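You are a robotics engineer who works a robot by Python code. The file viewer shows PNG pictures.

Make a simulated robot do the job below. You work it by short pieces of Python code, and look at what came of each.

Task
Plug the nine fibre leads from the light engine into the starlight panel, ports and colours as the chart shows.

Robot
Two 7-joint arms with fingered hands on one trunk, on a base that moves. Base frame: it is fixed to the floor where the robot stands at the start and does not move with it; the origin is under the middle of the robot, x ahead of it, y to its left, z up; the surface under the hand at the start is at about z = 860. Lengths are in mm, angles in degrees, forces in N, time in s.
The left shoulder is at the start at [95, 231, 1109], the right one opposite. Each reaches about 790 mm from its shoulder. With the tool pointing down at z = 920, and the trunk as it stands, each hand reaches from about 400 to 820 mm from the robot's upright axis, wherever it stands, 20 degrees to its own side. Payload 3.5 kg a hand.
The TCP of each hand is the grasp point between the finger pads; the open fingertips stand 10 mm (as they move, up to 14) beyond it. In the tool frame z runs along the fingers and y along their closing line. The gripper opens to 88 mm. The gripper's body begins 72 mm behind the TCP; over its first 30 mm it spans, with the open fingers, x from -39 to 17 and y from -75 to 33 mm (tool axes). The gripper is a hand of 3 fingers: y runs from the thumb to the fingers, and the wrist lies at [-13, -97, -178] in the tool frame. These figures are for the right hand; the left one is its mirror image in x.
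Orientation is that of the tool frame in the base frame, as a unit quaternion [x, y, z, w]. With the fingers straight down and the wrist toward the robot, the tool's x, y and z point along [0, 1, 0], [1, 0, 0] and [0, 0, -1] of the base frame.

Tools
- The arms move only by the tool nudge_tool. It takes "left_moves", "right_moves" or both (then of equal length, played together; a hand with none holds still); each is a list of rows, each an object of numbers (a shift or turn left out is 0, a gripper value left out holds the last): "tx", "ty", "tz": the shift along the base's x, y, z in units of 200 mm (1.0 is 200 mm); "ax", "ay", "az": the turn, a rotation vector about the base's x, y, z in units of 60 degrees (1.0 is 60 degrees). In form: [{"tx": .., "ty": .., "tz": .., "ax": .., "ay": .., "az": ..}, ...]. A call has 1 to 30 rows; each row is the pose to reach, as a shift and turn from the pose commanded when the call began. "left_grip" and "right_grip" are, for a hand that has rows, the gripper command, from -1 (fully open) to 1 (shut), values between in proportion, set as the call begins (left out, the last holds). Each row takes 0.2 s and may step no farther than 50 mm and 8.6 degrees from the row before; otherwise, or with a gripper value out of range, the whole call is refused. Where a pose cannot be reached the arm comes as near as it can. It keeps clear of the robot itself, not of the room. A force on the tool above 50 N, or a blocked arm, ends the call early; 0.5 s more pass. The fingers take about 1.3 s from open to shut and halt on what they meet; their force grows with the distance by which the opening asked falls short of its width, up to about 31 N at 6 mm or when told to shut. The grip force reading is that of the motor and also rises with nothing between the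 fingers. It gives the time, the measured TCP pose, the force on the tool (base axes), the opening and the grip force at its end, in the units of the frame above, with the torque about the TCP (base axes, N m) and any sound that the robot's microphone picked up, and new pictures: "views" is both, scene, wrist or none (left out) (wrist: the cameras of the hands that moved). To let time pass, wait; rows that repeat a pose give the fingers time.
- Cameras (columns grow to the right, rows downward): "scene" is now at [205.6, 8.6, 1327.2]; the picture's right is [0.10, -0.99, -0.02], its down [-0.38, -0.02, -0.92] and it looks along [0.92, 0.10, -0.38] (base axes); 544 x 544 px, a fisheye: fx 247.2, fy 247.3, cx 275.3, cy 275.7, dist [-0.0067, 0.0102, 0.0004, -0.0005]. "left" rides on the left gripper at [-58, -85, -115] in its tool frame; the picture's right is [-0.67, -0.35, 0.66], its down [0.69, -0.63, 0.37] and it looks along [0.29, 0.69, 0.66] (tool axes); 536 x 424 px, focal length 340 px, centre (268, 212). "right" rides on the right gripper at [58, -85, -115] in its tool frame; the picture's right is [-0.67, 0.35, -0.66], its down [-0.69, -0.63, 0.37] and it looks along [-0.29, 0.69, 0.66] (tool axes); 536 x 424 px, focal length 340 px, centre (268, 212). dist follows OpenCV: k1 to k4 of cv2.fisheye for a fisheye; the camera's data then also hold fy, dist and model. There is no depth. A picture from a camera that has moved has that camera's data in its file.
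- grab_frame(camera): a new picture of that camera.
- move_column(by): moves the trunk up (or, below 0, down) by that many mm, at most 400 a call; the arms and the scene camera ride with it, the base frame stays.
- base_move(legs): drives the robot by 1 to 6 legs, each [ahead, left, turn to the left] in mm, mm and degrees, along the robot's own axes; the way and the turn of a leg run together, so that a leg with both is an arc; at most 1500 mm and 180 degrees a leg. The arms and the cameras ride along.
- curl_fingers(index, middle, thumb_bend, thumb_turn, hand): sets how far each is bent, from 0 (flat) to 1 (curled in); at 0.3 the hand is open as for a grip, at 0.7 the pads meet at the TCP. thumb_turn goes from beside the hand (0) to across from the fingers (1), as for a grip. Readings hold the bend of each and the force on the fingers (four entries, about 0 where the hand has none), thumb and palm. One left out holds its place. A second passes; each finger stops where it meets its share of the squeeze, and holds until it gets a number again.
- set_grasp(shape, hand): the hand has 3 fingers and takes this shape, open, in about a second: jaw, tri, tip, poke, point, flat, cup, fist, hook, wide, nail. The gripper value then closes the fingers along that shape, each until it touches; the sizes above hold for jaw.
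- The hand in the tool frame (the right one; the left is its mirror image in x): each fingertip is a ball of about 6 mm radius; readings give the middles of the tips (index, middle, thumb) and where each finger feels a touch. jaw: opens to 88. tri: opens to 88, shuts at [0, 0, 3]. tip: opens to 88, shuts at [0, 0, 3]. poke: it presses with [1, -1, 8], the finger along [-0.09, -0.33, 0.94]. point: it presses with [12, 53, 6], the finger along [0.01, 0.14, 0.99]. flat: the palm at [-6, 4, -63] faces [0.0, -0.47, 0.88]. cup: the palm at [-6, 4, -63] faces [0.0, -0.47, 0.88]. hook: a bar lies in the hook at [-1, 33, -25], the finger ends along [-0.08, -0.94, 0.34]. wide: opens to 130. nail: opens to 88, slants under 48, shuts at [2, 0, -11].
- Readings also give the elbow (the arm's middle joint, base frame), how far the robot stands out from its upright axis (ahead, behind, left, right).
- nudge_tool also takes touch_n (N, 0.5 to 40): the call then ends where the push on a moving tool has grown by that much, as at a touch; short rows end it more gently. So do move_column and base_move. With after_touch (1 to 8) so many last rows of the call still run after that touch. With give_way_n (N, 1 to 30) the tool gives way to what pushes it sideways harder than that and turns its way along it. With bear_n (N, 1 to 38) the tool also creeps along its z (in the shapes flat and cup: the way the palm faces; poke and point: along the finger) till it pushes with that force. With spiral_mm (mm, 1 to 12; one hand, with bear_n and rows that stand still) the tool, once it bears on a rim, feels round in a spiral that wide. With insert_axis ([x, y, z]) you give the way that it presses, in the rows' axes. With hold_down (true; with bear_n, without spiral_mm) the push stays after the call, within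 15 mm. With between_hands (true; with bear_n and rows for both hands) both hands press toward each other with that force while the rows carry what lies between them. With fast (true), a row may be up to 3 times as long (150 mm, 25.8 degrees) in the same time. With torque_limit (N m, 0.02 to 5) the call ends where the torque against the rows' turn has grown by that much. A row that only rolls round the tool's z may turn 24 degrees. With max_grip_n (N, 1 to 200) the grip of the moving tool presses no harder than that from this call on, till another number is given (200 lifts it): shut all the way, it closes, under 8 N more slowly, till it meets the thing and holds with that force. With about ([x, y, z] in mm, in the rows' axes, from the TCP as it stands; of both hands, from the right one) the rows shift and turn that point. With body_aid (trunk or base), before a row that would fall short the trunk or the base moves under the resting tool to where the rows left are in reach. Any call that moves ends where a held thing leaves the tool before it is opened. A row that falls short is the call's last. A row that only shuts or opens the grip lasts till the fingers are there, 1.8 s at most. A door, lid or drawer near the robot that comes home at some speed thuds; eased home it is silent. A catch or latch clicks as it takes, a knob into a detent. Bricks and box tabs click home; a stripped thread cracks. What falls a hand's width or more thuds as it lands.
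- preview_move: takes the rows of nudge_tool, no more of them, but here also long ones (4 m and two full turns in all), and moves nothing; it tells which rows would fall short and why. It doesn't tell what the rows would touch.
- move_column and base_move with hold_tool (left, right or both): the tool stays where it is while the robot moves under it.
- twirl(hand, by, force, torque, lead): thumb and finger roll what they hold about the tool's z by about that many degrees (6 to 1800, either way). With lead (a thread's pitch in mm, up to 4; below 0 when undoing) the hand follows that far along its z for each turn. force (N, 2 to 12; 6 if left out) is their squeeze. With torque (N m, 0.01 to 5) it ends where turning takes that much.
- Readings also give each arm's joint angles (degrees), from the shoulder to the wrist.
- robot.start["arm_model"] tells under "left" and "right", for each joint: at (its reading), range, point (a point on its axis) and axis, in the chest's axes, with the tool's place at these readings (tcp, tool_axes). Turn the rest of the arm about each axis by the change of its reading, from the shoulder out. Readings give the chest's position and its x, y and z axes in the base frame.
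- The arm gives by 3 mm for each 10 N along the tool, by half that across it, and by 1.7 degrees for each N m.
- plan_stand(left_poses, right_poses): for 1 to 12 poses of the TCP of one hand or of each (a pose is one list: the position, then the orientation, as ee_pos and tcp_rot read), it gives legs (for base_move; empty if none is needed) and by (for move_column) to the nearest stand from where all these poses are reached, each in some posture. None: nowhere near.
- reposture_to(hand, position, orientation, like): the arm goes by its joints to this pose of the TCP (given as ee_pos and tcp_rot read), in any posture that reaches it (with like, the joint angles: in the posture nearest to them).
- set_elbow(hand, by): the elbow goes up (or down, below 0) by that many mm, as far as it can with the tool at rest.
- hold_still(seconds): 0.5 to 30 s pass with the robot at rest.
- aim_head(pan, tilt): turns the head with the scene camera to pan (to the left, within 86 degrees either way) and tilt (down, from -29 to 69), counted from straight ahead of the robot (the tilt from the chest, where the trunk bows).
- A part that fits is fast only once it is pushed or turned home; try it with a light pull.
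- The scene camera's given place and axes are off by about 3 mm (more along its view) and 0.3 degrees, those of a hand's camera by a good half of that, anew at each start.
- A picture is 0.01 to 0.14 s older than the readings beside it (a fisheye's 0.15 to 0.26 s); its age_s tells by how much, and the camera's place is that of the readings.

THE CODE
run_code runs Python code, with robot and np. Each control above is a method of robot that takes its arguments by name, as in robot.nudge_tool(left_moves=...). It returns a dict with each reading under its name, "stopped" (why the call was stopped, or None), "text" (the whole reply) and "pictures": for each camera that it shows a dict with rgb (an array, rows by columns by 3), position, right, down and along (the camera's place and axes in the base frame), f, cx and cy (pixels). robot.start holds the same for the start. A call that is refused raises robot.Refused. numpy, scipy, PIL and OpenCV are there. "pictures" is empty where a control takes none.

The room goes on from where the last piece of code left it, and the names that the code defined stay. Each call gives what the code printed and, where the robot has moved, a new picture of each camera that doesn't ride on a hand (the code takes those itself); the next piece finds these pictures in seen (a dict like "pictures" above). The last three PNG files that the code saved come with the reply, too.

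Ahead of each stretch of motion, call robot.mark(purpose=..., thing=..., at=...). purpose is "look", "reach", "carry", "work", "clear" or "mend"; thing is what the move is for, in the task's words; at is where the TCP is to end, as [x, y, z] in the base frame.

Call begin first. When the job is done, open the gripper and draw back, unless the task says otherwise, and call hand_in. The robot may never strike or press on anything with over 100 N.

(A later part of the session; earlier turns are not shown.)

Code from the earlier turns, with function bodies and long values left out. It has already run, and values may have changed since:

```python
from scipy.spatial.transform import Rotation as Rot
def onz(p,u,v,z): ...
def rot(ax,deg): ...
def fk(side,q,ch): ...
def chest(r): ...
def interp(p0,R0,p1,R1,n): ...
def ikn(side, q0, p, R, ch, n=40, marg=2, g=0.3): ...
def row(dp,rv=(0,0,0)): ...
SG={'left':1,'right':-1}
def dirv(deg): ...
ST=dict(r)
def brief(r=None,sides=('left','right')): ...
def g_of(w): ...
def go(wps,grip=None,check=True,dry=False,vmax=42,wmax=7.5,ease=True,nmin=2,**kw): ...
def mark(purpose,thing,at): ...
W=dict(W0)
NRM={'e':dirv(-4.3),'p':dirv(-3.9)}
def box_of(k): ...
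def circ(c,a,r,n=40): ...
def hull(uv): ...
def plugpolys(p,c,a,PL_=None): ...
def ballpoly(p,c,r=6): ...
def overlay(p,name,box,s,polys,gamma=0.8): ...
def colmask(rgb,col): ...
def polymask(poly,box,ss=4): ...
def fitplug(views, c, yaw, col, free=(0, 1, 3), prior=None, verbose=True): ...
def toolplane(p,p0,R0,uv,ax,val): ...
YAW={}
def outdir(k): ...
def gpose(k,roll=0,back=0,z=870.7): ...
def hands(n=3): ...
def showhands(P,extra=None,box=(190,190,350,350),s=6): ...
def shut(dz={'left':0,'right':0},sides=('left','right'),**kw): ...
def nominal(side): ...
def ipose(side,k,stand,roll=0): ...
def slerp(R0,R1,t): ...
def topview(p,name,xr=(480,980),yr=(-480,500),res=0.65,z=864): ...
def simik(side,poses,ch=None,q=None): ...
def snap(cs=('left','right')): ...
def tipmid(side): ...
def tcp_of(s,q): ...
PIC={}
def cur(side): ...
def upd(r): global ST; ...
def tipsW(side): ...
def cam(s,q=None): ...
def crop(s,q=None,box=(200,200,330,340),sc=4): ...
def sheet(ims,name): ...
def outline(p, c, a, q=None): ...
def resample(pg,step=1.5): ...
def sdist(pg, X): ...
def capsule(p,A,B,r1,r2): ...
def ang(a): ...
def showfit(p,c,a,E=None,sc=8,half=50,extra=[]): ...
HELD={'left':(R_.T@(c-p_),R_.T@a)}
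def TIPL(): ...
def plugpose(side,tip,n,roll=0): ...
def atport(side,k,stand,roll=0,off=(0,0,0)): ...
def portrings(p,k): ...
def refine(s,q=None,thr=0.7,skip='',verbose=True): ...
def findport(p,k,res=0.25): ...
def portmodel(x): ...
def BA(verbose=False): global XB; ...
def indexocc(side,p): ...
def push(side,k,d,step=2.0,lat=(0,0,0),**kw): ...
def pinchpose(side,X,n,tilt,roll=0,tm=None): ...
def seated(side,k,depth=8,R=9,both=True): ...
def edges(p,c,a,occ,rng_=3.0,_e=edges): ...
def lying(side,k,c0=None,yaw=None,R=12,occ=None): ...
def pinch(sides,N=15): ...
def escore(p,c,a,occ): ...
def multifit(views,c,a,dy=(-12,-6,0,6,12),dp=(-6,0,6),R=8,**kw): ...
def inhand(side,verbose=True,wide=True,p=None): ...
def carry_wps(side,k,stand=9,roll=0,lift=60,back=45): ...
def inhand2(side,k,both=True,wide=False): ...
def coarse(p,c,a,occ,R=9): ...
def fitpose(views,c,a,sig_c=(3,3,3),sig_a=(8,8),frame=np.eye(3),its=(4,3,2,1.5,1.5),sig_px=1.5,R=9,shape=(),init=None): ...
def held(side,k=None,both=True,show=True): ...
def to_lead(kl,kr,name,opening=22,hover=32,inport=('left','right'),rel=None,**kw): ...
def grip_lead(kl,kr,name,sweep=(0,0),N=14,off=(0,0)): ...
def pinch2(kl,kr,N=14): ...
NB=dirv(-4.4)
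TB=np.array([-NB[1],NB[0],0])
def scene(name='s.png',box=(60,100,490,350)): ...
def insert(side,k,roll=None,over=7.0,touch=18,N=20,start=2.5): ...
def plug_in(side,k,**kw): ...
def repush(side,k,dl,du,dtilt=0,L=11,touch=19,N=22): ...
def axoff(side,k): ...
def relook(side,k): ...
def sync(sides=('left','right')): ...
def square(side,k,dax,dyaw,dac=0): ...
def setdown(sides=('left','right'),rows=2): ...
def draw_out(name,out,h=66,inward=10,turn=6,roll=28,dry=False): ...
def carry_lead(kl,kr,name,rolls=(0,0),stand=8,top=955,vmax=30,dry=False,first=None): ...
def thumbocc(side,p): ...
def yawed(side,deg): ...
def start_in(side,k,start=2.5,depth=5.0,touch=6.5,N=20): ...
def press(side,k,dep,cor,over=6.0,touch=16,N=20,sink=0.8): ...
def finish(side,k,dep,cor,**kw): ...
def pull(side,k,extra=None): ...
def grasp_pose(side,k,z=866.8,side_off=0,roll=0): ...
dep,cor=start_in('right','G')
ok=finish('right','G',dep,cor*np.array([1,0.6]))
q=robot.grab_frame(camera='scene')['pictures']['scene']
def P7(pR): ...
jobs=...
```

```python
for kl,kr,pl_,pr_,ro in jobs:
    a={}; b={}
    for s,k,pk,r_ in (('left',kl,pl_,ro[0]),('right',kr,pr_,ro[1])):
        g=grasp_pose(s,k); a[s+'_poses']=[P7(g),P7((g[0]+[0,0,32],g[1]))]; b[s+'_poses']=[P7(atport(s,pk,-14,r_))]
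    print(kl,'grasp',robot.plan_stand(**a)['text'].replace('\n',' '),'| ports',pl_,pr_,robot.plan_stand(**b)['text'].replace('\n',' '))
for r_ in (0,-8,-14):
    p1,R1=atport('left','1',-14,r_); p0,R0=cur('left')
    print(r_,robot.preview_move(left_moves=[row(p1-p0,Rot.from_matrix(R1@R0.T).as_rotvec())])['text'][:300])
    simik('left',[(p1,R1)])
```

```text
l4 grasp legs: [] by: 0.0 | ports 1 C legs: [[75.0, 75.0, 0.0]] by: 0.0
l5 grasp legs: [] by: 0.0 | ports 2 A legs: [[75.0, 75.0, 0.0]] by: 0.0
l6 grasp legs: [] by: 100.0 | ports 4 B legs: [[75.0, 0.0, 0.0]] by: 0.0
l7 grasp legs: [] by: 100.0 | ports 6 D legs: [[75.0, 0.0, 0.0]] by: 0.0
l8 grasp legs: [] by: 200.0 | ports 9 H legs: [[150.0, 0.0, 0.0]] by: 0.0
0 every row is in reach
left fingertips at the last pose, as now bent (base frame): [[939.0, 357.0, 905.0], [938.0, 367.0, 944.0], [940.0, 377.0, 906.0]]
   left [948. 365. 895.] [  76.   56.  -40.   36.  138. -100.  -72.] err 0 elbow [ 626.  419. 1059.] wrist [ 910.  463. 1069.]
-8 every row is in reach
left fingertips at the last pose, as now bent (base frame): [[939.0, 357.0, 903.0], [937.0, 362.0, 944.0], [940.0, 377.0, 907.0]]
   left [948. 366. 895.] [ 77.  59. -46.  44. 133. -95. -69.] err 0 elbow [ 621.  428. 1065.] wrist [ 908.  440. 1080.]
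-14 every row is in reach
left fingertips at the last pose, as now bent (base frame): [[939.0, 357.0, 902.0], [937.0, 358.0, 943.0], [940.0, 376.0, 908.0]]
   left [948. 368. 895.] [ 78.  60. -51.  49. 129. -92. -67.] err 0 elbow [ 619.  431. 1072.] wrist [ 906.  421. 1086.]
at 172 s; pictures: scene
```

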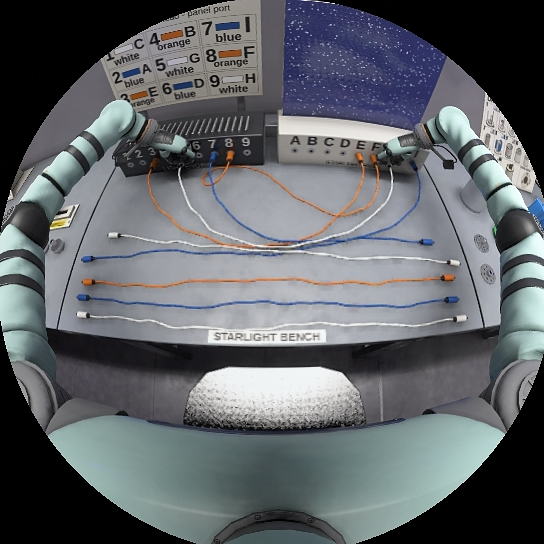

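```python
def trial(job,h,dx=0):
    kl,kr,pl_,pr_,ro=job; c,Rc=chest(ST); ch=(c+NB*dx+[-3,0,h],Rc)
    print('==',job,'h',h,'dx',dx)
    for s,k,pk,r_ in (('left',kl,pl_,ro[0]),('right',kr,pr_,ro[1])):
        g=grasp_pose(s,k); e=atport(s,pk,-14,r_); p0,R0=cur(s)
        q=np.array(ST[s+'_joint angles']); p,R,_,_=fk(s,q,ch); out=[]
        for i,(p1,R1) in enumerate([((p0+g[0])/2+[0,0,50],slerp(R0,g[1],.55)),(g[0]+[0,0,32],g[1]),g,(g[0]+[0,0,32],g[1]),((e[0]+g[0])/2+[0,0,70],slerp(g[1],e[1],.6)),e]):
            for pp,RR_ in interp(p,R,p1,R1,6): q,er,pts=ikn(s,q,pp,RR_,ch,n=3)
            p,R=p1,R1
            if i in (1,2,5): print('  ',s[0],['','hover','grasp','','','port'][i],q.round(),'err %.0f'%er,'elbow',pts[3].round())
for j,h in ((0,60),(0,90),(1,60),(2,130),(3,160),(4,190)): trial(jobs[j],h)
```

```text
== ('l4', 'r5', '1', 'C', (-11, 0)) h 60 dx 0
   l hover [ 58.  92. -67. 130.  54. -80.  84.] err 0 elbow [ 488.  538. 1168.]
   l grasp [ 53.  88. -66. 127.  48. -80.  85.] err 0 elbow [ 492.  537. 1144.]
   l port [ 74.  55. -50.  41. 130. -86. -76.] err 0 elbow [ 621.  418. 1103.]
   r hover [ 34. 103. -50. 140.  51. -82.  95.] err 0 elbow [ 353. -509. 1197.]
   r grasp [ 28.  96. -48. 137.  45. -83.  95.] err 0 elbow [ 356. -513. 1163.]
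   r port [ 75.  36. -44.  53. 117. -79. -60.] err 0 elbow [ 598. -322. 1064.]
== ('l4', 'r5', '1', 'C', (-11, 0)) h 90 dx 0
   l hover [ 52.  88. -65. 128.  49. -80.  85.] err 0 elbow [ 490.  538. 1173.]
   l grasp [ 47.  84. -64. 124.  43. -79.  85.] err 0 elbow [ 493.  535. 1149.]
   l port [ 72.  53. -50.  37. 129. -84. -80.] err 0 elbow [ 623.  410. 1120.]
   r hover [ 28.  97. -47. 138.  46. -83.  95.] err 0 elbow [ 355. -512. 1195.]
   r grasp [ 23.  91. -46. 134.  40. -84.  94.] err 0 elbow [ 353. -513. 1160.]
   r port [ 74.  35. -46.  50. 117. -76. -64.] err 0 elbow [ 597. -316. 1084.]
== ('l5', 'r4', '2', 'A', (-11, 0)) h 60 dx 0
   l hover [ 49. 107. -67. 136.  47. -71.  90.] err 0 elbow [ 428.  550. 1219.]
   l grasp [ 43. 102. -66. 133.  41. -71.  93.] err 0 elbow [ 438.  553. 1195.]
   l port [ 73.  55. -50.  50. 125. -83. -69.] err 0 elbow [ 618.  420. 1098.]
   r hover [ 48.  85. -54. 136.  59. -97.  92.] err 0 elbow [ 414. -501. 1131.]
   r grasp [ 43.  82. -55. 133.  53. -96.  91.] err 0 elbow [ 413. -498. 1106.]
   r port [ 79.  28. -48.  50. 112. -74. -56.] err 0 elbow [ 615. -275. 1069.]
== ('l6', 'r6', '4', 'B', (-11, -11)) h 130 dx 0
   l hover [ 24.  98. -58. 140.  29. -79. 103.] err 0 elbow [ 424.  559. 1237.]
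   l grasp [ 18.  92. -56. 135.  24. -79. 101.] err 0 elbow [ 420.  561. 1201.]
   l port [ 69.  47. -53.  53. 115. -71. -66.] err 0 elbow [ 624.  390. 1130.]
   r hover [  5.  81. -31. 140.  36. -92.  88.] err 0 elbow [ 314. -508. 1150.]
   r grasp [  3.  75. -32. 136.  29. -89.  84.] err 0 elbow [ 303. -499. 1117.]
   r port [ 75.  24. -46.  43. 100. -76. -59.] err 0 elbow [ 609. -262. 1114.]
== ('l7', 'r7', '6', 'D', (-11, -11)) h 160 dx 0
   l hover [  8.  95. -52. 139.  18. -80. 106.] err 0 elbow [ 402.  564. 1246.]
   l grasp [  4.  88. -50. 134.  15. -79. 102.] err 0 elbow [ 390.  564. 1208.]
   l port [ 70.  38. -56.  53. 107. -65. -60.] err 0 elbow [ 634.  348. 1142.]
   r hover [-21.  31.  -0. 140.  21. -84.  34.] err 5 elbow [ 162. -353. 1021.]
   r grasp [-22.  30.  -3. 136.  15. -77.  34.] err 0 elbow [ 157. -348. 1021.]
   r port [ 68.  25. -27.  41.  92. -84. -69.] err 0 elbow [ 590. -283. 1115.]
== ('l8', 'r8', '9', 'H', (-11, -11)) h 190 dx 0
   l hover [ -6.  86. -45. 139.  10. -83. 104.] err 0 elbow [ 364.  566. 1234.]
   l grasp [ -7.  79. -45. 133.   5. -80. 100.] err 0 elbow [ 349.  560. 1200.]
   l port [ 74.  21. -57.  41.  97. -60. -55.] err 0 elbow [ 641.  254. 1157.]
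   r hover [-21.  71. -26. 140.   8. -81.  85.] err 0 elbow [ 217. -486. 1184.]
   r grasp [-19.  67. -30. 134.   3. -78.  84.] err 0 elbow [ 214. -476. 1161.]
   r port [  75.   32.  -50.    7.  128.  -81. -104.] err 11 elbow [ 591. -324. 1178.]
at 172 s; pictures: none, as the robot has not moved
```

```python
def release(name,opening=20,lift=22,back=9,sides=('left','right')):
    wp={}
    for s in sides:
        p0,R0=cur(s); n=dirv(-4.4); up=-R0[:,2]-(-R0[:,2]@n)*n; up/=np.linalg.norm(up)
        wp[s]=[(p0+up*2,R0),(p0+up*lift-n*back,R0)]
    mark('clear',name,wp[sides[0]][-1][0])
    a={}
    for s in sides:
        p0=cur(s)[0]; d0=wp[s][0][0]-p0; d1=wp[s][1][0]-p0
        a[s+'_moves']=[row(d0*.2),row(d0),row(d0*.6+d1*.4),row(d1)]; a[s+'_grip']=g_of(opening[s] if isinstance(opening,dict) else opening)
    upd(robot.nudge_tool(**a)); brief(sides=sides)
release('white fibre lead (5-G)')
mark('reach','white fibre lead (1-C)',cur('left')[0]+[0,0,95])
upd(robot.move_column(by=95)); brief(); print(ST['chest axes'],ST['trunk travel left (down, up)'])
```

```text
t 174.7 stopped: None | base [254.1, 34.6, -4.2] chest [292.5, 29.5, 1092.3]
  left [916.3, 205.3, 915.1] F [0.5, 0.4, -0.1] w 21.3 gf 0.1 q [82.4, 59.0, -60.3, 66.6, 139.5, -78.4, -58.1] elb [621.6, 420.0, 1083.3]
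  right [885.4, -302.9, 916.0] F [-0.1, -0.8, 0.2] w 22.8 gf 0.0 q [77.4, 58.7, -48.7, 57.4, 139.7, -91.1, -61.1] elb [554.6, -410.4, 1066.8]
  > left joints allow a turn about the tool's z of: [60.0, -50.0]
  > right joints allow a turn about the tool's z of: [60.0, -40.0]
t 176.4 stopped: None | base [254.1, 34.5, -4.2] chest [257.8, 31.8, 1191.6]
  left [916.7, 204.9, 1008.5] F [0.0, 0.8, -0.8] w 21.3 gf 0.0 q [71.0, 40.8, -32.8, 48.9, 122.6, -97.3, -55.8] elb [611.1, 364.4, 1141.0]
  right [885.8, -303.3, 1008.3] F [-0.7, 0.0, -0.3] w 20.5 gf 0.0 q [73.5, 39.4, -21.7, 33.2, 119.0, -108.1, -63.6] elb [564.2, -340.4, 1153.8]
[[0.9924, -0.0745, -0.0977], [0.0749, 0.9972, 0.0], [0.0974, -0.0073, 0.9952]] [-268.0, 187.0]
at 176 s; pictures: scene
```

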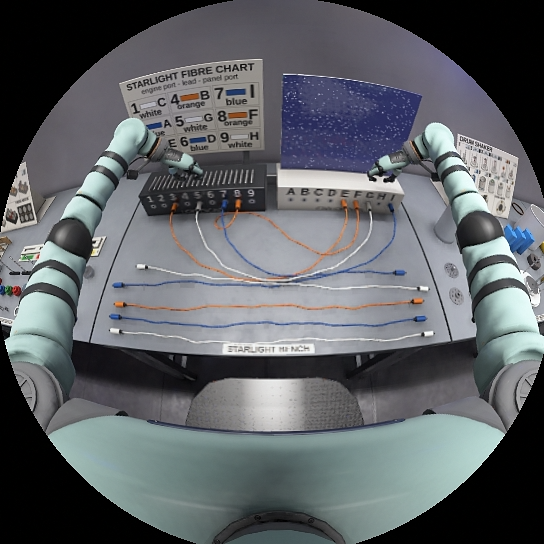

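```python
def to_lead2(kl,kr,name,opening=None,hover=32,dry=False,**kw):
    wp={}
    for s,k in (('left',kl),('right',kr)):
        p0,R0=cur(s); p1,R1=grasp_pose(s,k); p1=p1+[0,0,hover]
        m=p0*.42+p1*.58; m[2]=max(m[2]+12,935)
        wp[s]=[(m,slerp(R0,R1,.6)),(p1,R1)]
    if dry:
        for s in wp: simik(s,wp[s]+[grasp_pose(s,kl if s=='left' else kr)])
        go(wp,dry=True); return
    mark('reach',name,wp['left'][-1][0])
    go(wp,grip=opening,**kw); brief()
    sheet([lying('left',kl),lying('right',kr)],'l.png')
to_lead2('l4','r5','white fibre lead (1-C)',dry=True)
to_lead2('l4','r5','white fibre lead (1-C)')
```

```text
left [819. 301. 952.] [ 40.  66. -33. 106.  74. -70.  15.] err 0 elbow [ 490.  504. 1103.] wrist [ 716.  327. 1124.]
   left [748. 371. 890.] [ 24.  66. -32. 118.  50. -90.  64.] err 0 elbow [ 436.  522. 1072.] wrist [ 643.  323. 1056.]
   left [748. 371. 858.] [ 22.  64. -34. 114.  44. -86.  63.] err 0 elbow [ 432.  516. 1057.] wrist [ 643.  323. 1024.]
   right [ 730. -362.  952.] [ 25.  66. -16. 111.  74. -77.  15.] err 0 elbow [ 365. -479. 1077.] wrist [ 624. -364. 1125.]
   right [ 616. -404.  890.] [  3.  63. -13. 128.  48. -98.  65.] err 0 elbow [ 281. -476. 1045.] wrist [ 528. -329. 1056.]
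   right [ 616. -404.  858.] [  2.  61. -16. 125.  41. -93.  64.] err 0 elbow [ 277. -470. 1033.] wrist [ 528. -329. 1024.]
15 rows; PREVIEW: every row is in reach
left fingertips at the last pose, as now bent (base frame): [[761.0, 362.0, 902.0], [742.0, 361.0, 932.0], [729.0, 368.0, 902.0]]
right fingertips at the last pose, as now bent (base frame): [[631.0, -400.0, 900.0], [612.0, -393.0, 931.0], [598.0, -395.0, 902.0]]
t 179.9 stopped: None | base [254.1, 34.5, -4.2] chest [255.0, 32.3, 1193.0]
  left [746.7, 372.4, 892.8] F [-0.4, 1.4, 0.0] w 21.3 gf 0.0 q [22.2, 66.3, -29.5, 118.5, 49.6, -89.5, 62.3] elb [428.6, 522.8, 1066.5]
  right [614.3, -402.8, 893.5] F [-0.7, -0.5, 0.1] w 20.5 gf 0.1 q [0.7, 58.7, -8.6, 129.4, 47.0, -99.8, 61.5] elb [271.3, -464.7, 1025.2]
  > left joints allow a turn about the tool's z of: [280.0, -150.0]
  > right joints allow a turn about the tool's z of: [150.0, -300.0]
l4 [748.2 368.8 866.6] [80.6  0.2] rms 0.51 n 144
r5 [ 616.9 -404.6  866.6] [-100.5    0.2] rms 0.58 n 144
at 180 s; pictures: scene, l.png
```

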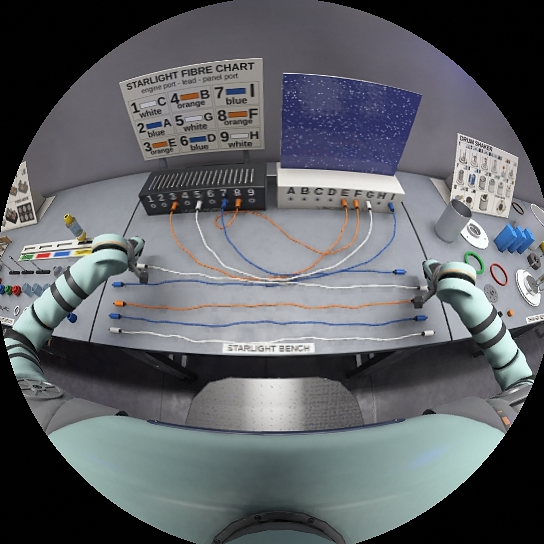

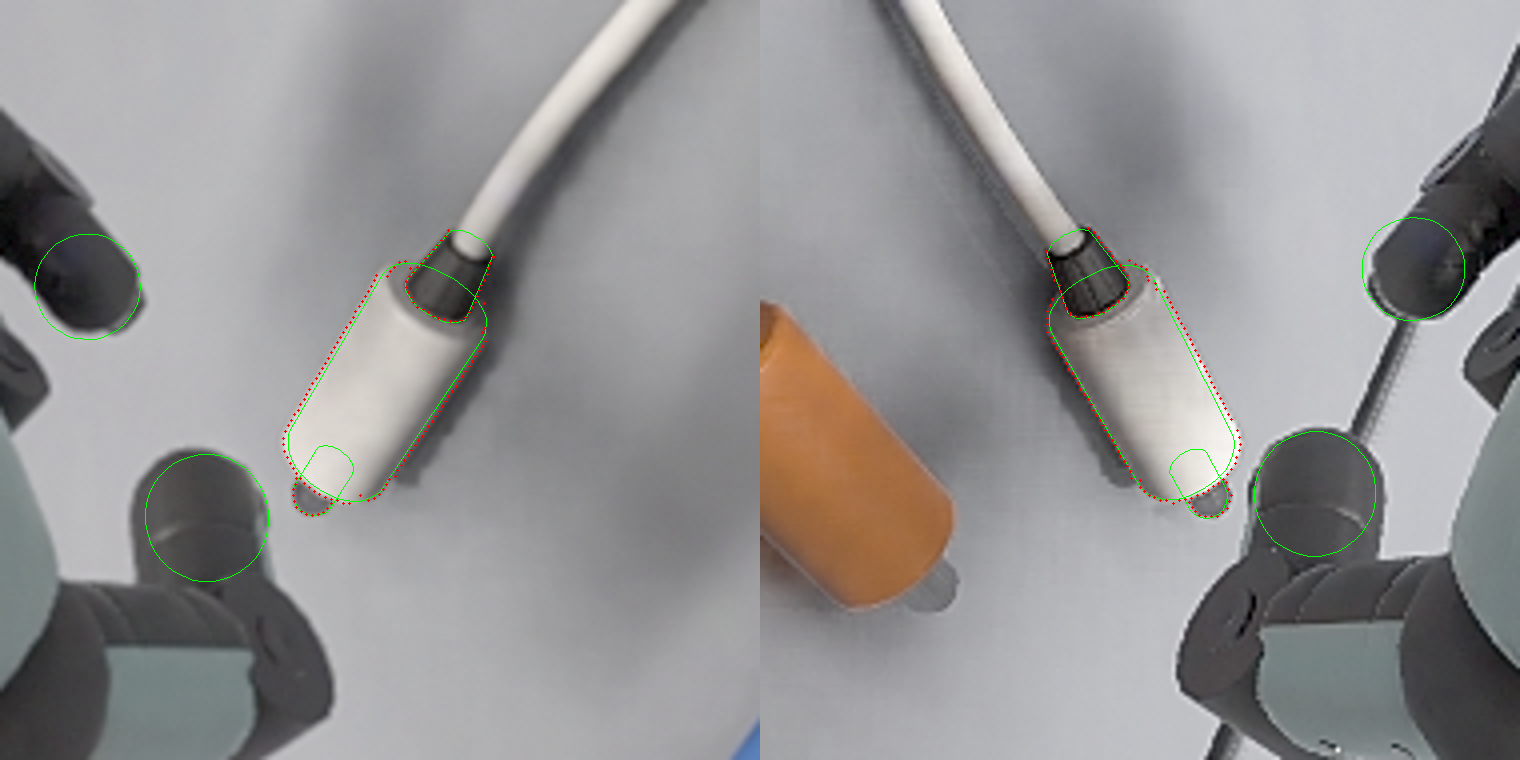

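```python
im=lying('right','r6',R=14)
def grip_lead(kl,kr,name,sweep=(0,0),off=(0,0),xb=1.5):
    wp={}
    for s,k,sw,of in (('left',kl,sweep[0],off[0]),('right',kr,sweep[1],off[1])):
        p1,R1=grasp_pose(s,k,side_off=of); y=R1[:,1]*[1,1,0]; p1=p1-dirv(YAW[k])*xb
        if sw:
            YAW[k]-=SG[s]*0.3*sw; p2,R2=grasp_pose(s,k,side_off=of); p2=p2-dirv(YAW[k])*xb
            wp[s]=[(p1+y*(5.5-of)+[0,0,15],R1),(p1+y*(6.0-of)+[0,0,7.8],R1),(p2+y*(sw+3.5-of)+[0,0,6.0],R2),(p2+y*(sw+2.5-of),R2)]
            W[k]=W[k]+y*sw
        else: wp[s]=[(p1+[0,0,15],R1),(p1+[0,0,8],R1),(p1+[0,0,3],R1),(p1,R1)]
    if not any(sweep): wp={s:[wp[s][0],wp[s][-1]] for s in wp}
    mark('reach',name,wp['left'][-1][0])
    go(wp,vmax=10); brief()
    for s in SG: print(s,tipsW(s)[[0,2]].ravel())
    sheet([relook('left',kl),relook('right',kr)],'l.png')
print(SG)
grip_lead('l4','r5','white fibre lead (1-C)',sweep=(0,7))
```

```text
r6 [ 582.8 -369.6  866.6] [-94.3   0.5] rms 0.39 n 203
{'left': 1, 'right': -1}
t 181.2 stopped: None | base [254.1, 34.5, -4.2] chest [255.1, 32.4, 1193.0]
  left [748.5, 365.5, 857.6] F [-0.5, 0.1, 0.3] w 21.2 gf 0.0 q [21.3, 62.4, -32.3, 114.8, 43.3, -86.1, 61.6] elb [428.1, 511.9, 1052.3]
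  right [626.9, -408.3, 858.7] F [1.3, 0.1, 2.3] w 20.7 gf 0.0 q [2.7, 55.6, -13.2, 122.8, 40.6, -95.4, 60.6] elb [279.9, -457.5, 1015.2]
  > left_touch: [-, -, [-5.4, -13.2, -5.1]]
  > right_touch: [[4.5, 13.3, -4.1], -, -]
  > left joints allow a turn about the tool's z of: [280.0, -150.0]
  > right joints allow a turn about the tool's z of: [150.0, -290.0]
left [763.  358.2 867.  731.2 363.5 866.9]
right [ 643.7 -405.3  866.5  611.  -399.9  868.5]
l4 [746.4 367.1 866.6] [81.  -0.1] ahead 6.0 across -1.8 dyaw 0.6 score 0.65
r5 [ 624.6 -407.1  866.6] [-98.1   0.2] ahead 4.9 across -2.0 dyaw 0.4 score 0.64
at 181 s; pictures: scene, l.png
```

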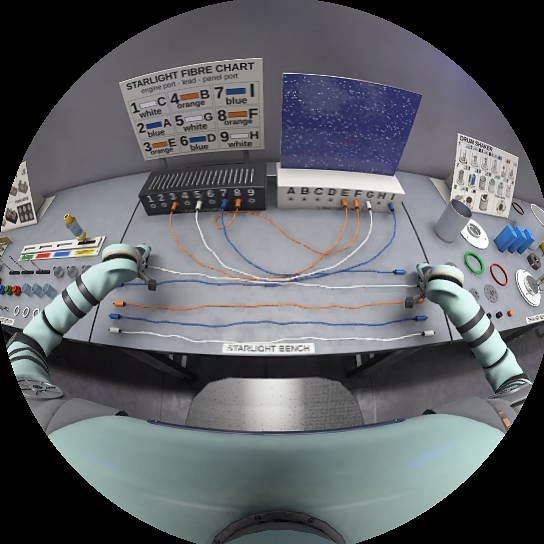

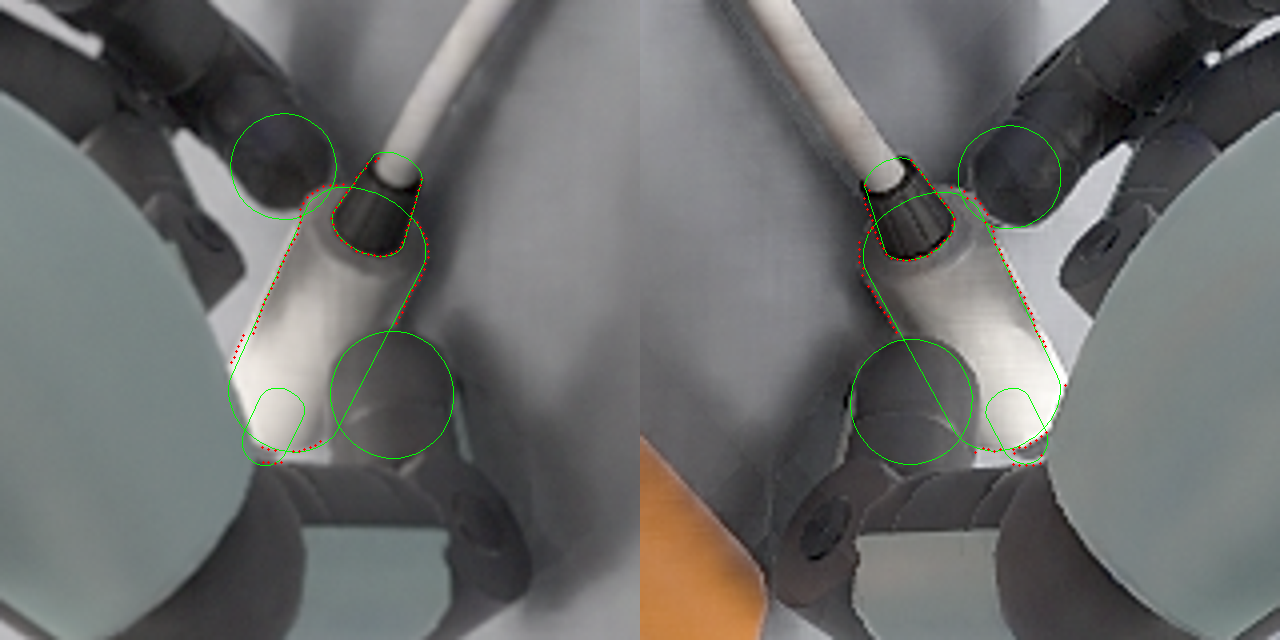

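```python
pinch2('l4','r5',N=14)
```

```text
t 183.7 stopped: None | base [254.1, 34.5, -4.2] chest [254.8, 32.3, 1193.0]
  left [748.3, 365.2, 857.7] F [0.0, -0.9, 2.5] w 9.1 gf 10.1 q [21.2, 62.4, -32.3, 114.8, 43.3, -86.2, 61.6] elb [428.1, 511.9, 1052.3]
  right [626.6, -408.0, 858.9] F [0.1, 0.0, 1.5] w 9.0 gf 13.9 q [2.6, 55.6, -13.2, 122.9, 40.7, -95.5, 60.7] elb [276.9, -454.8, 1012.8]
  > left_mean force: [0.35, -0.15, 2.21]
  > left_touch: [[-4.6, 5.5, -8.9], -, [-2.9, -7.8, -12.0]]
  > right_mean force: [0.42, -0.32, 3.03]
  > right_touch: [[3.6, 5.9, -9.2], -, [1.8, -7.3, -11.6]]
  > left joints allow a turn about the tool's z of: [280.0, -150.0]
  > right joints allow a turn about the tool's z of: [150.0, -290.0]
left [755.2 357.  865.6 735.  362.4 867.7] [[-4.4, 8.8, -10.9], [7.2, -1.7, -49.3], [-1.7, -12.0, -12.0]]
left in hand: yaw 3.6 (tips 5.4) tilt 25.2 ahead 5.9 below -0.1 rms 0.39 score [64.]
right [ 636.6 -402.2  866.5  615.3 -399.9  868.9] [[3.6, 9.2, -10.4], [-6.8, -2.4, -49.3], [1.7, -12.2, -12.2]]
right in hand: yaw 1.8 (tips 2.5) tilt 25.3 ahead 3.3 below -0.6 rms 0.38 score [65.]
at 184 s; pictures: scene, l.png, r.png
```

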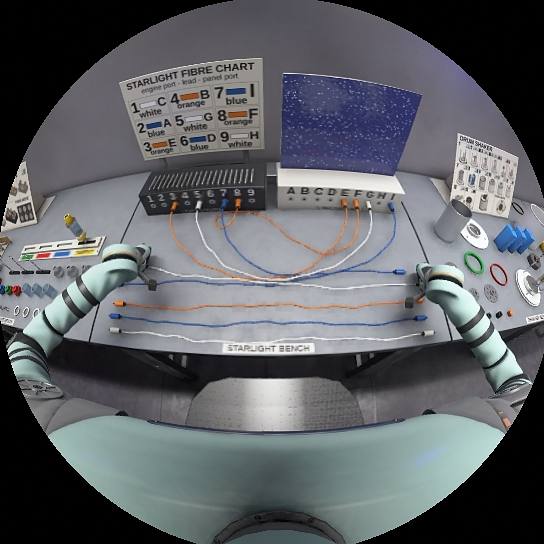

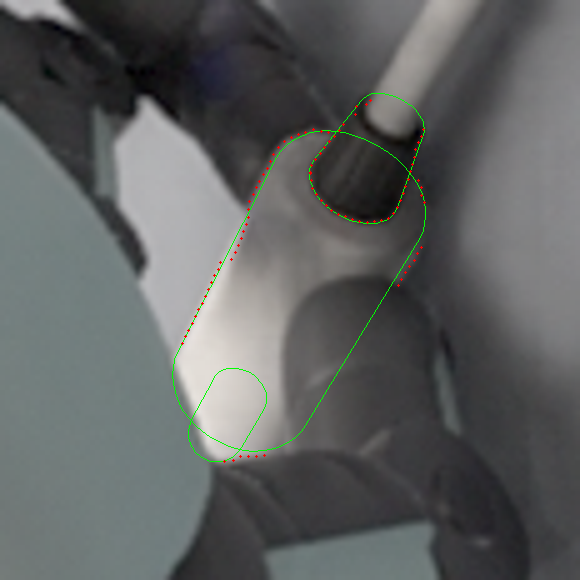

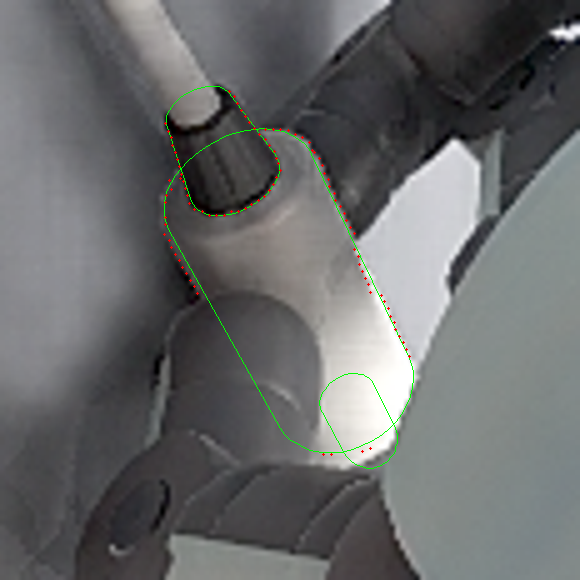

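```python
HNOW=95
def chest_at(h):
    c=np.array([290.5,30,1093])+(np.array([255.5,32.3,1193])-np.array([290.5,30,1093]))*h/95
    pit=12.4-(12.4-5.6)*h/95
    return c,rot([0,0,1],-4.3)@rot([0,1,0],max(pit,0))
def trial(job,h,parts='gp'):
    kl,kr,pl_,pr_,ro=job; ch=chest_at(h); print('==',job,'h',h)
    for s,k,pk,r_ in (('left',kl,pl_,ro[0]),('right',kr,pr_,ro[1])):
        g=grasp_pose(s,k); ct,at=HELD[s]; e=atport(s,pk,-14,r_)
        e=(e[0],rot(TB,5)@e[1])
        q=np.array(ST[s+'_joint angles']); p,R,_,_=fk(s,q,ch)
        seq=[('hover',(g[0]+[0,0,32],g[1])),('grasp',g)] if 'g' in parts else []
        if 'p' in parts: seq+=[('',((e[0]+g[0])/2+[0,0,70],slerp(g[1],e[1],.6))),('port',e)]
        for nm,(p1,R1) in seq:
            for pp,RR_ in interp(p,R,p1,R1,6): q,er,pts=ikn(s,q,pp,RR_,ch,n=3)
            p,R=p1,R1
            if nm: print('  ',s[0],nm,q.round(),'err %.0f'%er,'elbow',pts[3].round())
for h in (20,35): trial(jobs[0],h,'p'); trial(jobs[1],h)
trial(('l5','r4','6','D',(-11,-11)),35)
for h in (70,95): trial(jobs[2],h)
```

```text
== ('l4', 'r5', '1', 'C', (-11, 0)) h 20
   l port [ 70.  52. -29.  43. 116. -97. -70.] err 0 elbow [ 612.  415. 1057.]
   r port [ 70.  32. -28.  60. 101. -86. -46.] err 0 elbow [ 585. -314. 1010.]
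== ('l5', 'r4', '2', 'A', (-11, 0)) h 20
   l hover [ -5.  96.   1. 133.  62. -82.  76.] err 0 elbow [ 387.  565. 1132.]
   l grasp [  0.  90.  -8. 132.  56. -83.  75.] err 0 elbow [ 387.  566. 1097.]
   l port [ 68.  51. -29.  52. 113. -95. -63.] err 0 elbow [ 610.  413. 1046.]
   r hover [  24.   58.  -11.  134.   68. -125.   73.] err 0 elbow [ 382. -461.  953.]
   r grasp [  22.   61.  -17.  132.   60. -115.   72.] err 0 elbow [ 372. -467.  960.]
   r port [ 74.  24. -31.  57.  94. -82. -42.] err 0 elbow [ 601. -266. 1014.]
== ('l4', 'r5', '1', 'C', (-11, 0)) h 35
   l port [ 70.  49. -30.  38. 115. -95. -74.] err 0 elbow [ 612.  404. 1072.]
   r port [ 69.  31. -29.  56. 101. -84. -50.] err 0 elbow [ 580. -307. 1024.]
== ('l5', 'r4', '2', 'A', (-11, 0)) h 35
   l hover [  1.  91.  -7. 132.  60. -84.  74.] err 0 elbow [ 385.  566. 1123.]
   l grasp [  3.  86. -12. 130.  53. -84.  73.] err 0 elbow [ 383.  565. 1091.]
   l port [ 68.  49. -30.  48. 112. -93. -67.] err 0 elbow [ 608.  405. 1059.]
   r hover [  22.   56.  -12.  132.   63. -121.   70.] err 0 elbow [ 373. -454.  958.]
   r grasp [  20.   57.  -18.  130.   56. -113.   69.] err 0 elbow [ 364. -458.  961.]
   r port [ 73.  22. -31.  53.  94. -80. -46.] err 0 elbow [ 595. -259. 1028.]
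== ('l5', 'r4', '6', 'D', (-11, -11)) h 35
   l hover [  1.  91.  -7. 132.  60. -84.  74.] err 0 elbow [ 385.  566. 1123.]
   l grasp [  3.  86. -12. 130.  53. -84.  73.] err 0 elbow [ 383.  565. 1091.]
   l port [ 70.  39. -38.  62. 101. -86. -46.] err 0 elbow [ 625.  357. 1044.]
   r hover [  22.   56.  -12.  132.   63. -121.   70.] err 0 elbow [ 373. -454.  958.]
   r grasp [  20.   57.  -18.  130.   56. -113.   69.] err 0 elbow [ 364. -458.  961.]
   r port [ 71.  33. -31.  57.  97. -91. -48.] err 0 elbow [ 582. -316. 1036.]
== ('l6', 'r6', '4', 'B', (-11, -11)) h 70
   l hover [ -8.  88. -11. 140.  48. -86.  80.] err 0 elbow [ 350.  569. 1140.]
   l grasp [ -7.  81. -16. 136.  41. -86.  77.] err 0 elbow [ 342.  565. 1102.]
   l port [ 67.  41. -37.  49. 106. -83. -64.] err 0 elbow [ 606.  370. 1081.]
   r hover [  -2.   60.   -6.  141.   52. -108.   67.] err 0 elbow [ 263. -469. 1008.]
   r grasp [  -4.   59.  -11.  137.   43. -102.   66.] err 0 elbow [ 256. -464. 1000.]
   r port [ 73.  20. -35.  43.  90. -81. -53.] err 0 elbow [ 587. -248. 1076.]
== ('l6', 'r6', '4', 'B', (-11, -11)) h 95
   l hover [ -4.  81. -19. 136.  43. -86.  77.] err 0 elbow [ 342.  565. 1133.]
   l grasp [ -4.  76. -22. 132.  37. -84.  75.] err 0 elbow [ 336.  558. 1103.]
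   l port [ 67.  36. -40.  39. 107. -79. -71.] err 0 elbow [ 604.  350. 1108.]
   r hover [  -3.   57.  -11.  136.   45. -103.   64.] err 0 elbow [ 254. -459. 1020.]
   r grasp [ -4.  56. -15. 132.  37. -97.  63.] err 0 elbow [ 248. -453. 1013.]
   r port [ 74.  16. -36.  30.  91. -75. -62.] err 0 elbow [ 582. -223. 1110.]
at 184 s; pictures: none, as the robot has not moved
```

```python
def carry_high(kl,kr,name,dh,rolls=(0,0),first=(-6,3,34),vmax=30,dry=False,short=50):
    wp={}
    for i,(s,k) in enumerate((('left',kl),('right',kr))):
        p0,R0=cur(s); p1,R1=atport(s,k,8,rolls[i]); inw=-SG[s]*TB; lat=(p1-p0)@inw; fw=(p1-p0)@NB
        q=p1-NB*short-inw*np.clip(lat*0.06,0,12)+[0,0,20+dh]
        d=p0+NB*(fw-short)*0.42+inw*(lat*0.52 if lat>80 else max(lat*0.56,12)); d[2]=max(950,p0[2]+0.85*(q[2]-p0[2]))
        wp[s]=[(p0+inw*first[1]+NB*first[0]+[0,0,first[2]],slerp(R0,R1,.05)),(d,slerp(R0,R1,.6)),(q,slerp(R0,R1,.97))]
    if dry:
        for s in wp: simik(s,wp[s])
        go(wp,vmax=vmax,wmax=6.5,dry=True); return
    mark('carry',name,wp['left'][-1][0]); go(wp,vmax=vmax,wmax=6.5); brief()
carry_high('1','C','white fibre lead (1-C)',60,rolls=(-9,0),dry=True)
carry_high('1','C','white fibre lead (1-C)',60,rolls=(-9,0))
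for s in SG: held(s,show=False)
q=scene(box=(60,130,490,380))
```

```text
left [742. 364. 892.] [ 22.  66. -31. 119.  49. -87.  59.] err 0 elbow [ 427.  524. 1072.] wrist [ 633.  324. 1058.]
   left [800. 351. 958.] [ 36.  77. -34. 106.  84. -58. -11.] err 0 elbow [ 454.  535. 1144.] wrist [ 698.  383. 1131.]
   left [875. 373. 976.] [ 52.  64. -33.  70. 119. -81. -65.] err 0 elbow [ 524.  484. 1129.] wrist [ 807.  442. 1154.]
   right [ 621. -405.  893.] [  2.  61. -10. 127.  47. -96.  58.] err 0 elbow [ 276. -470. 1037.] wrist [ 528. -334. 1059.]
   right [ 720. -268.  958.] [ 29.  62. -23. 121.  71. -75.  11.] err 0 elbow [ 383. -467. 1070.] wrist [ 606. -295. 1124.]
   right [ 842. -153.  975.] [ 56.  42. -34.  83.  97. -76. -37.] err 0 elbow [ 516. -370. 1078.] wrist [ 764. -239. 1142.]
19 rows; PREVIEW: every row is in reach
left fingertips at the last pose, as now bent (base frame): [[868.0, 363.0, 983.0], [860.0, 368.0, 1022.0], [868.0, 384.0, 987.0]]
right fingertips at the last pose, as now bent (base frame): [[837.0, -142.0, 982.0], [828.0, -152.0, 1021.0], [834.0, -163.0, 984.0]]
t 189.0 stopped: None | base [254.1, 34.5, -4.2] chest [257.5, 33.0, 1190.8]
  left [877.3, 374.0, 974.0] F [-0.4, -0.9, -0.6] w 8.6 gf 6.1 q [51.1, 64.3, -31.7, 71.5, 118.9, -81.0, -64.2] elb [521.4, 486.3, 1129.1]
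  right [842.5, -151.7, 973.5] F [0.3, 0.5, 0.2] w 8.0 gf 6.4 q [55.7, 41.1, -32.3, 84.5, 96.3, -77.7, -35.9] elb [517.6, -367.3, 1071.0]
  > left_touch: [[-2.5, 5.1, -11.6], -, [-2.7, -8.2, -11.4]]
  > right_touch: [[3.0, 5.6, -10.0], -, [3.0, -8.2, -10.6]]
  > left joints allow a turn about the tool's z of: [180.0, -240.0]
  > right joints allow a turn about the tool's z of: [150.0, -200.0]
left in hand: yaw -0.8 (tips -1.5) tilt 21.4 ahead 5.5 below -0.1 rms 0.43 score [71.]
right in hand: yaw -1.2 (tips -2.0) tilt 19.9 ahead 4.6 below -0.7 rms 0.36 score [82.]
at 189 s; pictures: scene, s.png
```

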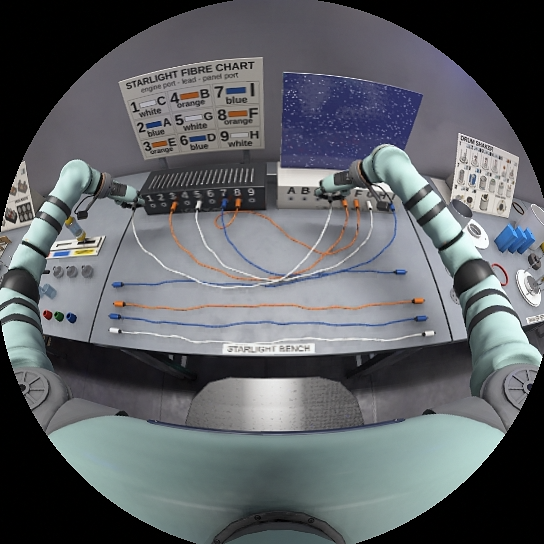

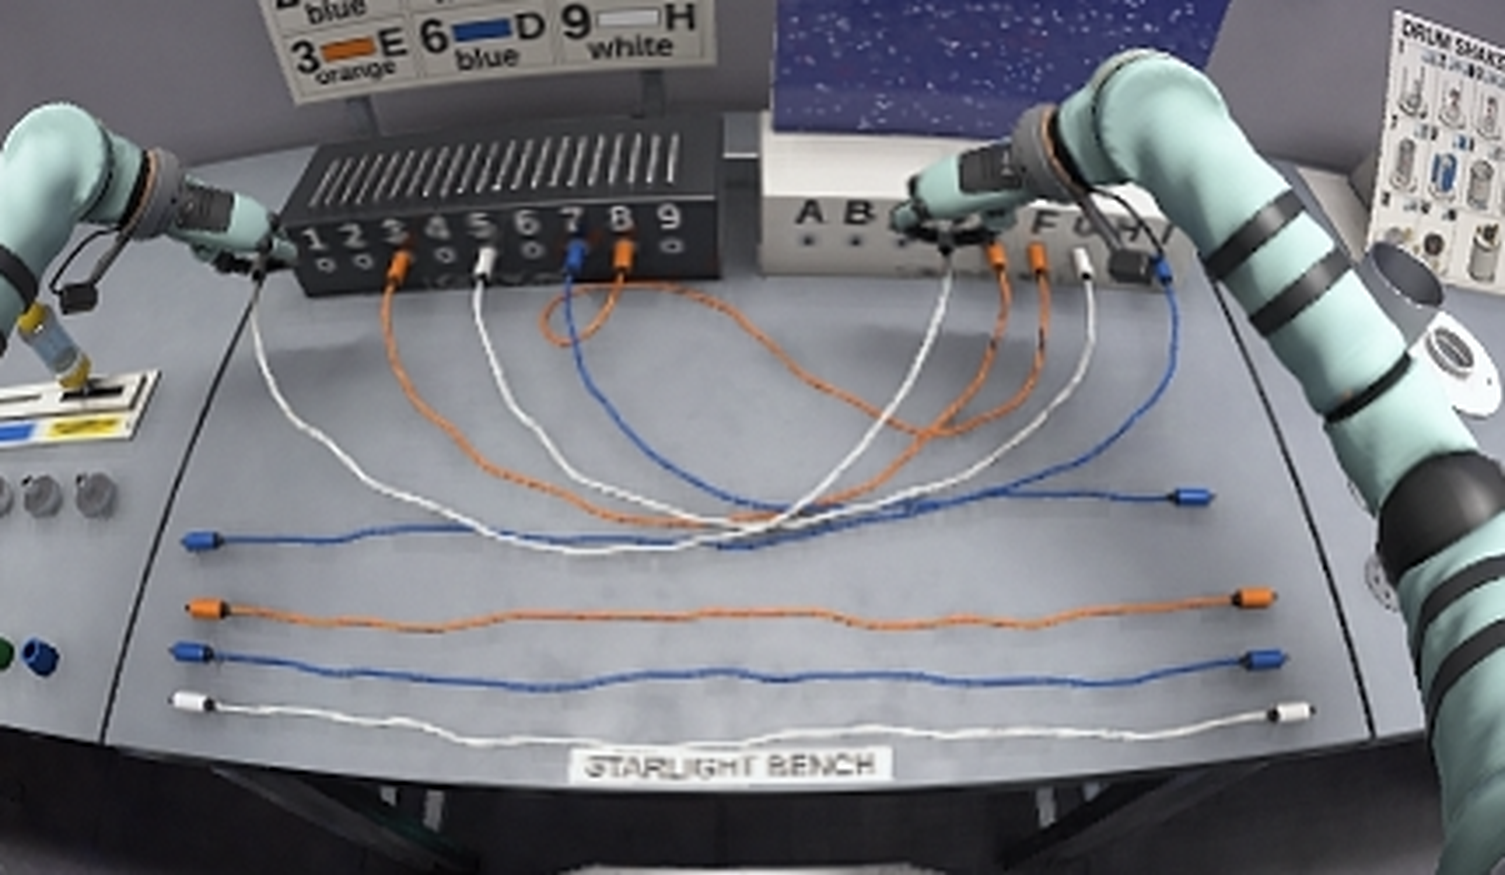

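```python
print(onz(q,(75.7,230),900) if True else '', PIC['left']['position'])
def down_to_ports(kl,kr,name,dh,rolls):
    global HNOW
    mark('carry',name,atport('left',kl,8,rolls[0])[0])
    if dh: upd(robot.move_column(by=-dh)); HNOW-=dh; brief()
    wp={}
    for i,(s,k) in enumerate((('left',kl),('right',kr))):
        held(s,show=False); p0,R0=cur(s); p1,R1=atport(s,k,8,rolls[i]); n=NRM[box_of(k)]; d=p1-p0
        wp[s]=[(p0+n*(d@n)*0.55+(d-n*(d@n))*0.75,slerp(R0,R1,.75)),(p1,R1)]
    go(wp,vmax=16,wmax=5); brief()
    held('left',kl,both=False); held('right',kr,both=False)
down_to_ports('1','C','white fibre lead (1-C)',60,(-9,0))
```

```text
Traceback (most recent call last):
  File "code112", line 1, in <module>
    print(onz(q,(75.7,230),900) if True else '', PIC['left']['position'])
          ~~~^^^^^^^^^^^^^^^^^^
TypeError: onz() missing 1 required positional argument: 'z'
at 189 s; pictures: none, as the robot has not moved
```

```python
X=onz(q,75.7,230,900); print(X, PIC['left']['position']); assert X[1]>540
def down_to_ports(kl,kr,name,dh,rolls):
    global HNOW
    mark('carry',name,atport('left',kl,8,rolls[0])[0])
    if dh: upd(robot.move_column(by=-dh)); HNOW-=dh; brief()
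    wp={}
    for i,(s,k) in enumerate((('left',kl),('right',kr))):
        held(s,show=False); p0,R0=cur(s); p1,R1=atport(s,k,8,rolls[i]); n=NRM[box_of(k)]; d=p1-p0
        wp[s]=[(p0+n*(d@n)*0.55+(d-n*(d@n))*0.75,slerp(R0,R1,.75)),(p1,R1)]
    go(wp,vmax=16,wmax=5); brief()
    held('left',kl,both=False); held('right',kr,both=False)
down_to_ports('1','C','white fibre lead (1-C)',60,(-9,0))
```

```text
[908.8 693.5 900. ] [ 772.9  442.7 1064. ]
t 190.4 stopped: None | base [254.2, 34.5, -4.2] chest [276.4, 31.2, 1130.6]
  left [874.7, 373.5, 917.0] F [0.0, 0.0, -0.1] w 8.6 gf 6.1 q [47.4, 65.5, -22.0, 78.4, 116.6, -84.7, -59.5] elb [527.1, 495.5, 1049.7]
  right [842.5, -151.4, 914.9] F [0.5, -0.4, -0.1] w 8.1 gf 6.7 q [59.3, 48.1, -37.3, 91.3, 97.6, -72.3, -32.4] elb [525.8, -394.0, 1024.7]
  > left_touch: [[-3.6, 4.1, -11.0], -, [-2.8, -7.8, -9.9]]
  > right_touch: [[1.7, 4.5, -10.4], -, [3.5, -9.7, -11.1]]
left in hand: yaw -0.7 (tips -1.3) tilt 20.1 ahead 5.6 below -0.2 rms 0.34 score [80.]
right in hand: yaw -1.4 (tips -1.9) tilt 19.9 ahead 4.6 below -0.7 rms 0.38 score [82.]
t 192.5 stopped: None | base [254.1, 34.5, -4.2] chest [277.9, 31.4, 1130.8]
  left [921.9, 367.0, 894.1] F [0.2, 0.5, -0.3] w 8.6 gf 6.1 q [63.6, 53.1, -27.7, 48.2, 120.2, -98.2, -71.7] elb [589.4, 431.4, 1062.8]
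  right [890.4, -144.0, 894.8] F [-0.4, 0.0, -0.7] w 8.3 gf 6.9 q [67.6, 37.9, -38.1, 65.8, 108.8, -79.2, -48.7] elb [566.6, -342.2, 1034.7]
  > left_touch: [[-2.5, 5.0, -9.7], -, [-2.8, -8.0, -11.3]]
  > right_touch: [[2.4, 5.3, -10.2], -, [3.0, -7.3, -10.7]]
  > left joints allow a turn about the tool's z of: [30.0, -230.0]
  > right joints allow a turn about the tool's z of: [200.0, -50.0]
left in hand: yaw 1.6 (tips 1.1) tilt 19.6 ahead 6.3 below 0.6 rms 0.36 score [70.] | tip-port (ax,left,up) [-8.7 -1.8 -1.5] ang [-2.6  0.4] ports AB/
right in hand: yaw 1.5 (tips 2.6) tilt 21.1 ahead 2.9 below -0.7 rms 0.29 score [78.] | tip-port (ax,left,up) [-9.1  0.2 -1. ] ang [ 2.6 -1.3] ports 9D/
at 193 s; pictures: scene, l.png, r.png
```

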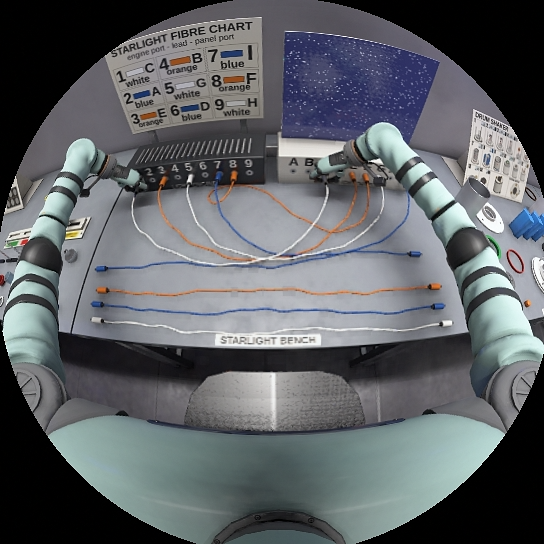

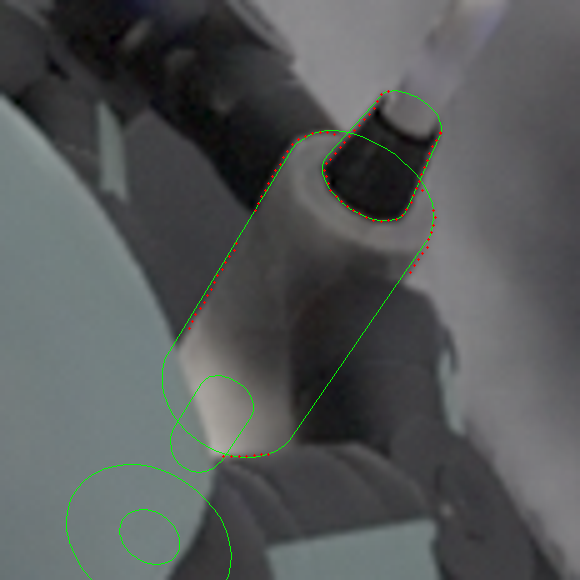

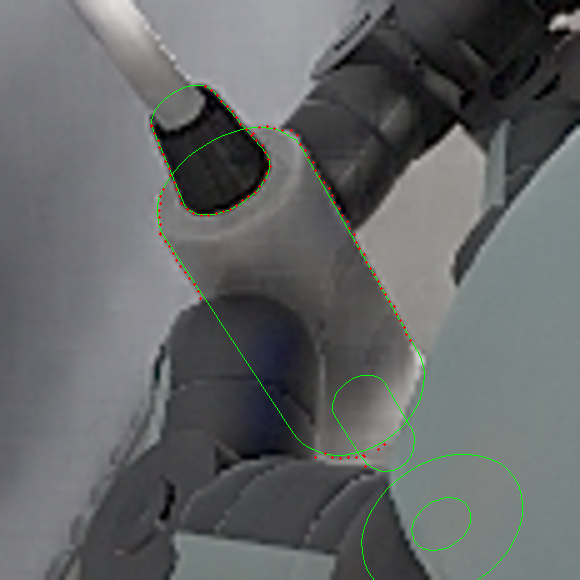

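```python
dep,cor=start_in('left','1')
```

```text
t 194.4 stopped: stopped in row 6 (left hand): the force on the tool changed by as much as was asked; the commanded pose now lies on the row's line, as far along as the tool got | base [254.1, 34.5, -4.2] chest [278.3, 30.9, 1129.0]
  left [934.5, 366.9, 893.3] F [-2.7, -0.6, -2.2] w 7.5 gf 20.2 q [66.3, 51.3, -28.2, 43.4, 118.3, -97.2, -71.8] elb [601.0, 420.5, 1067.9]
  > left_touch: [[-0.7, 5.2, -8.5], -, [-2.0, -7.8, -11.7]]
  > right_touch: [[2.8, 4.7, -10.3], -, [1.9, -8.1, -11.9]]
  > left joints allow a turn about the tool's z of: [10.0, -230.0]
  > stopped in row 6 (left hand): the force on the tool changed by as much as was asked; the commanded pose now lies on the row's line, as far along as the tool got
left in hand: yaw 1.6 (tips 0.3) tilt 17.9 ahead 6.5 below -0.3 rms 0.42 score [61.] | tip-port (ax,left,up) [-4.4 -0.6 -1. ] ang [-0.3  1.7] ports AB/
   depth 3.5 angle error [-0.3  1.7] lever 25.9 pinch off axis [-0.4 -1.9] -> corr [-0.1  0.8]
at 194 s; pictures: scene, l.png
```

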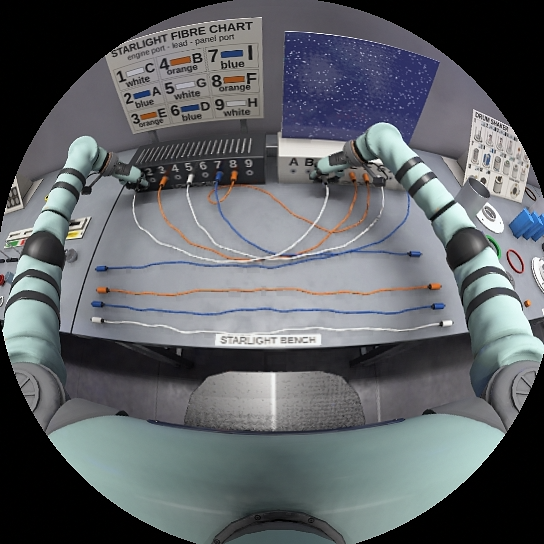

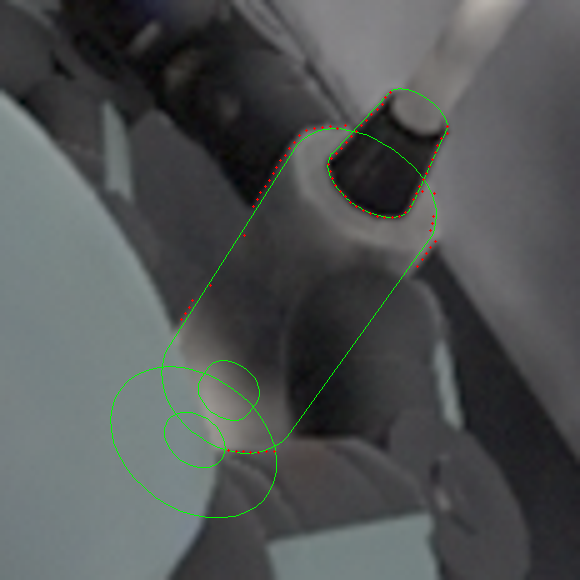

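```python
ok=finish('left','1',dep,cor); print(ok)
```

```text
t 196.2 stopped: None | base [254.0, 34.5, -4.2] chest [275.7, 30.7, 1131.9]
  left [942.5, 367.6, 896.0] F [-16.2, -0.7, -2.9] w 8.2 gf 19.7 q [69.9, 48.6, -28.5, 35.8, 117.2, -97.7, -75.3] elb [611.3, 401.4, 1073.5]
  > left_touch: [[-1.1, 5.8, -8.4], -, [-2.8, -7.9, -11.6]]
  > right_touch: [[2.7, 5.4, -10.4], -, [1.9, -8.1, -10.0]]
  > left joints allow a turn about the tool's z of: [0.0, -220.0]
  > heard: snap
pull left 1 6.8 N moved -3.6 
1 front face - port (ax,left,up) [-1.2 -0.4  0.2] ang [-0.6 -0.1] rms 0.43 n 88
   pinch off axis [-21.   -0.5   0.1]
True
at 197 s; pictures: scene, l.png
```

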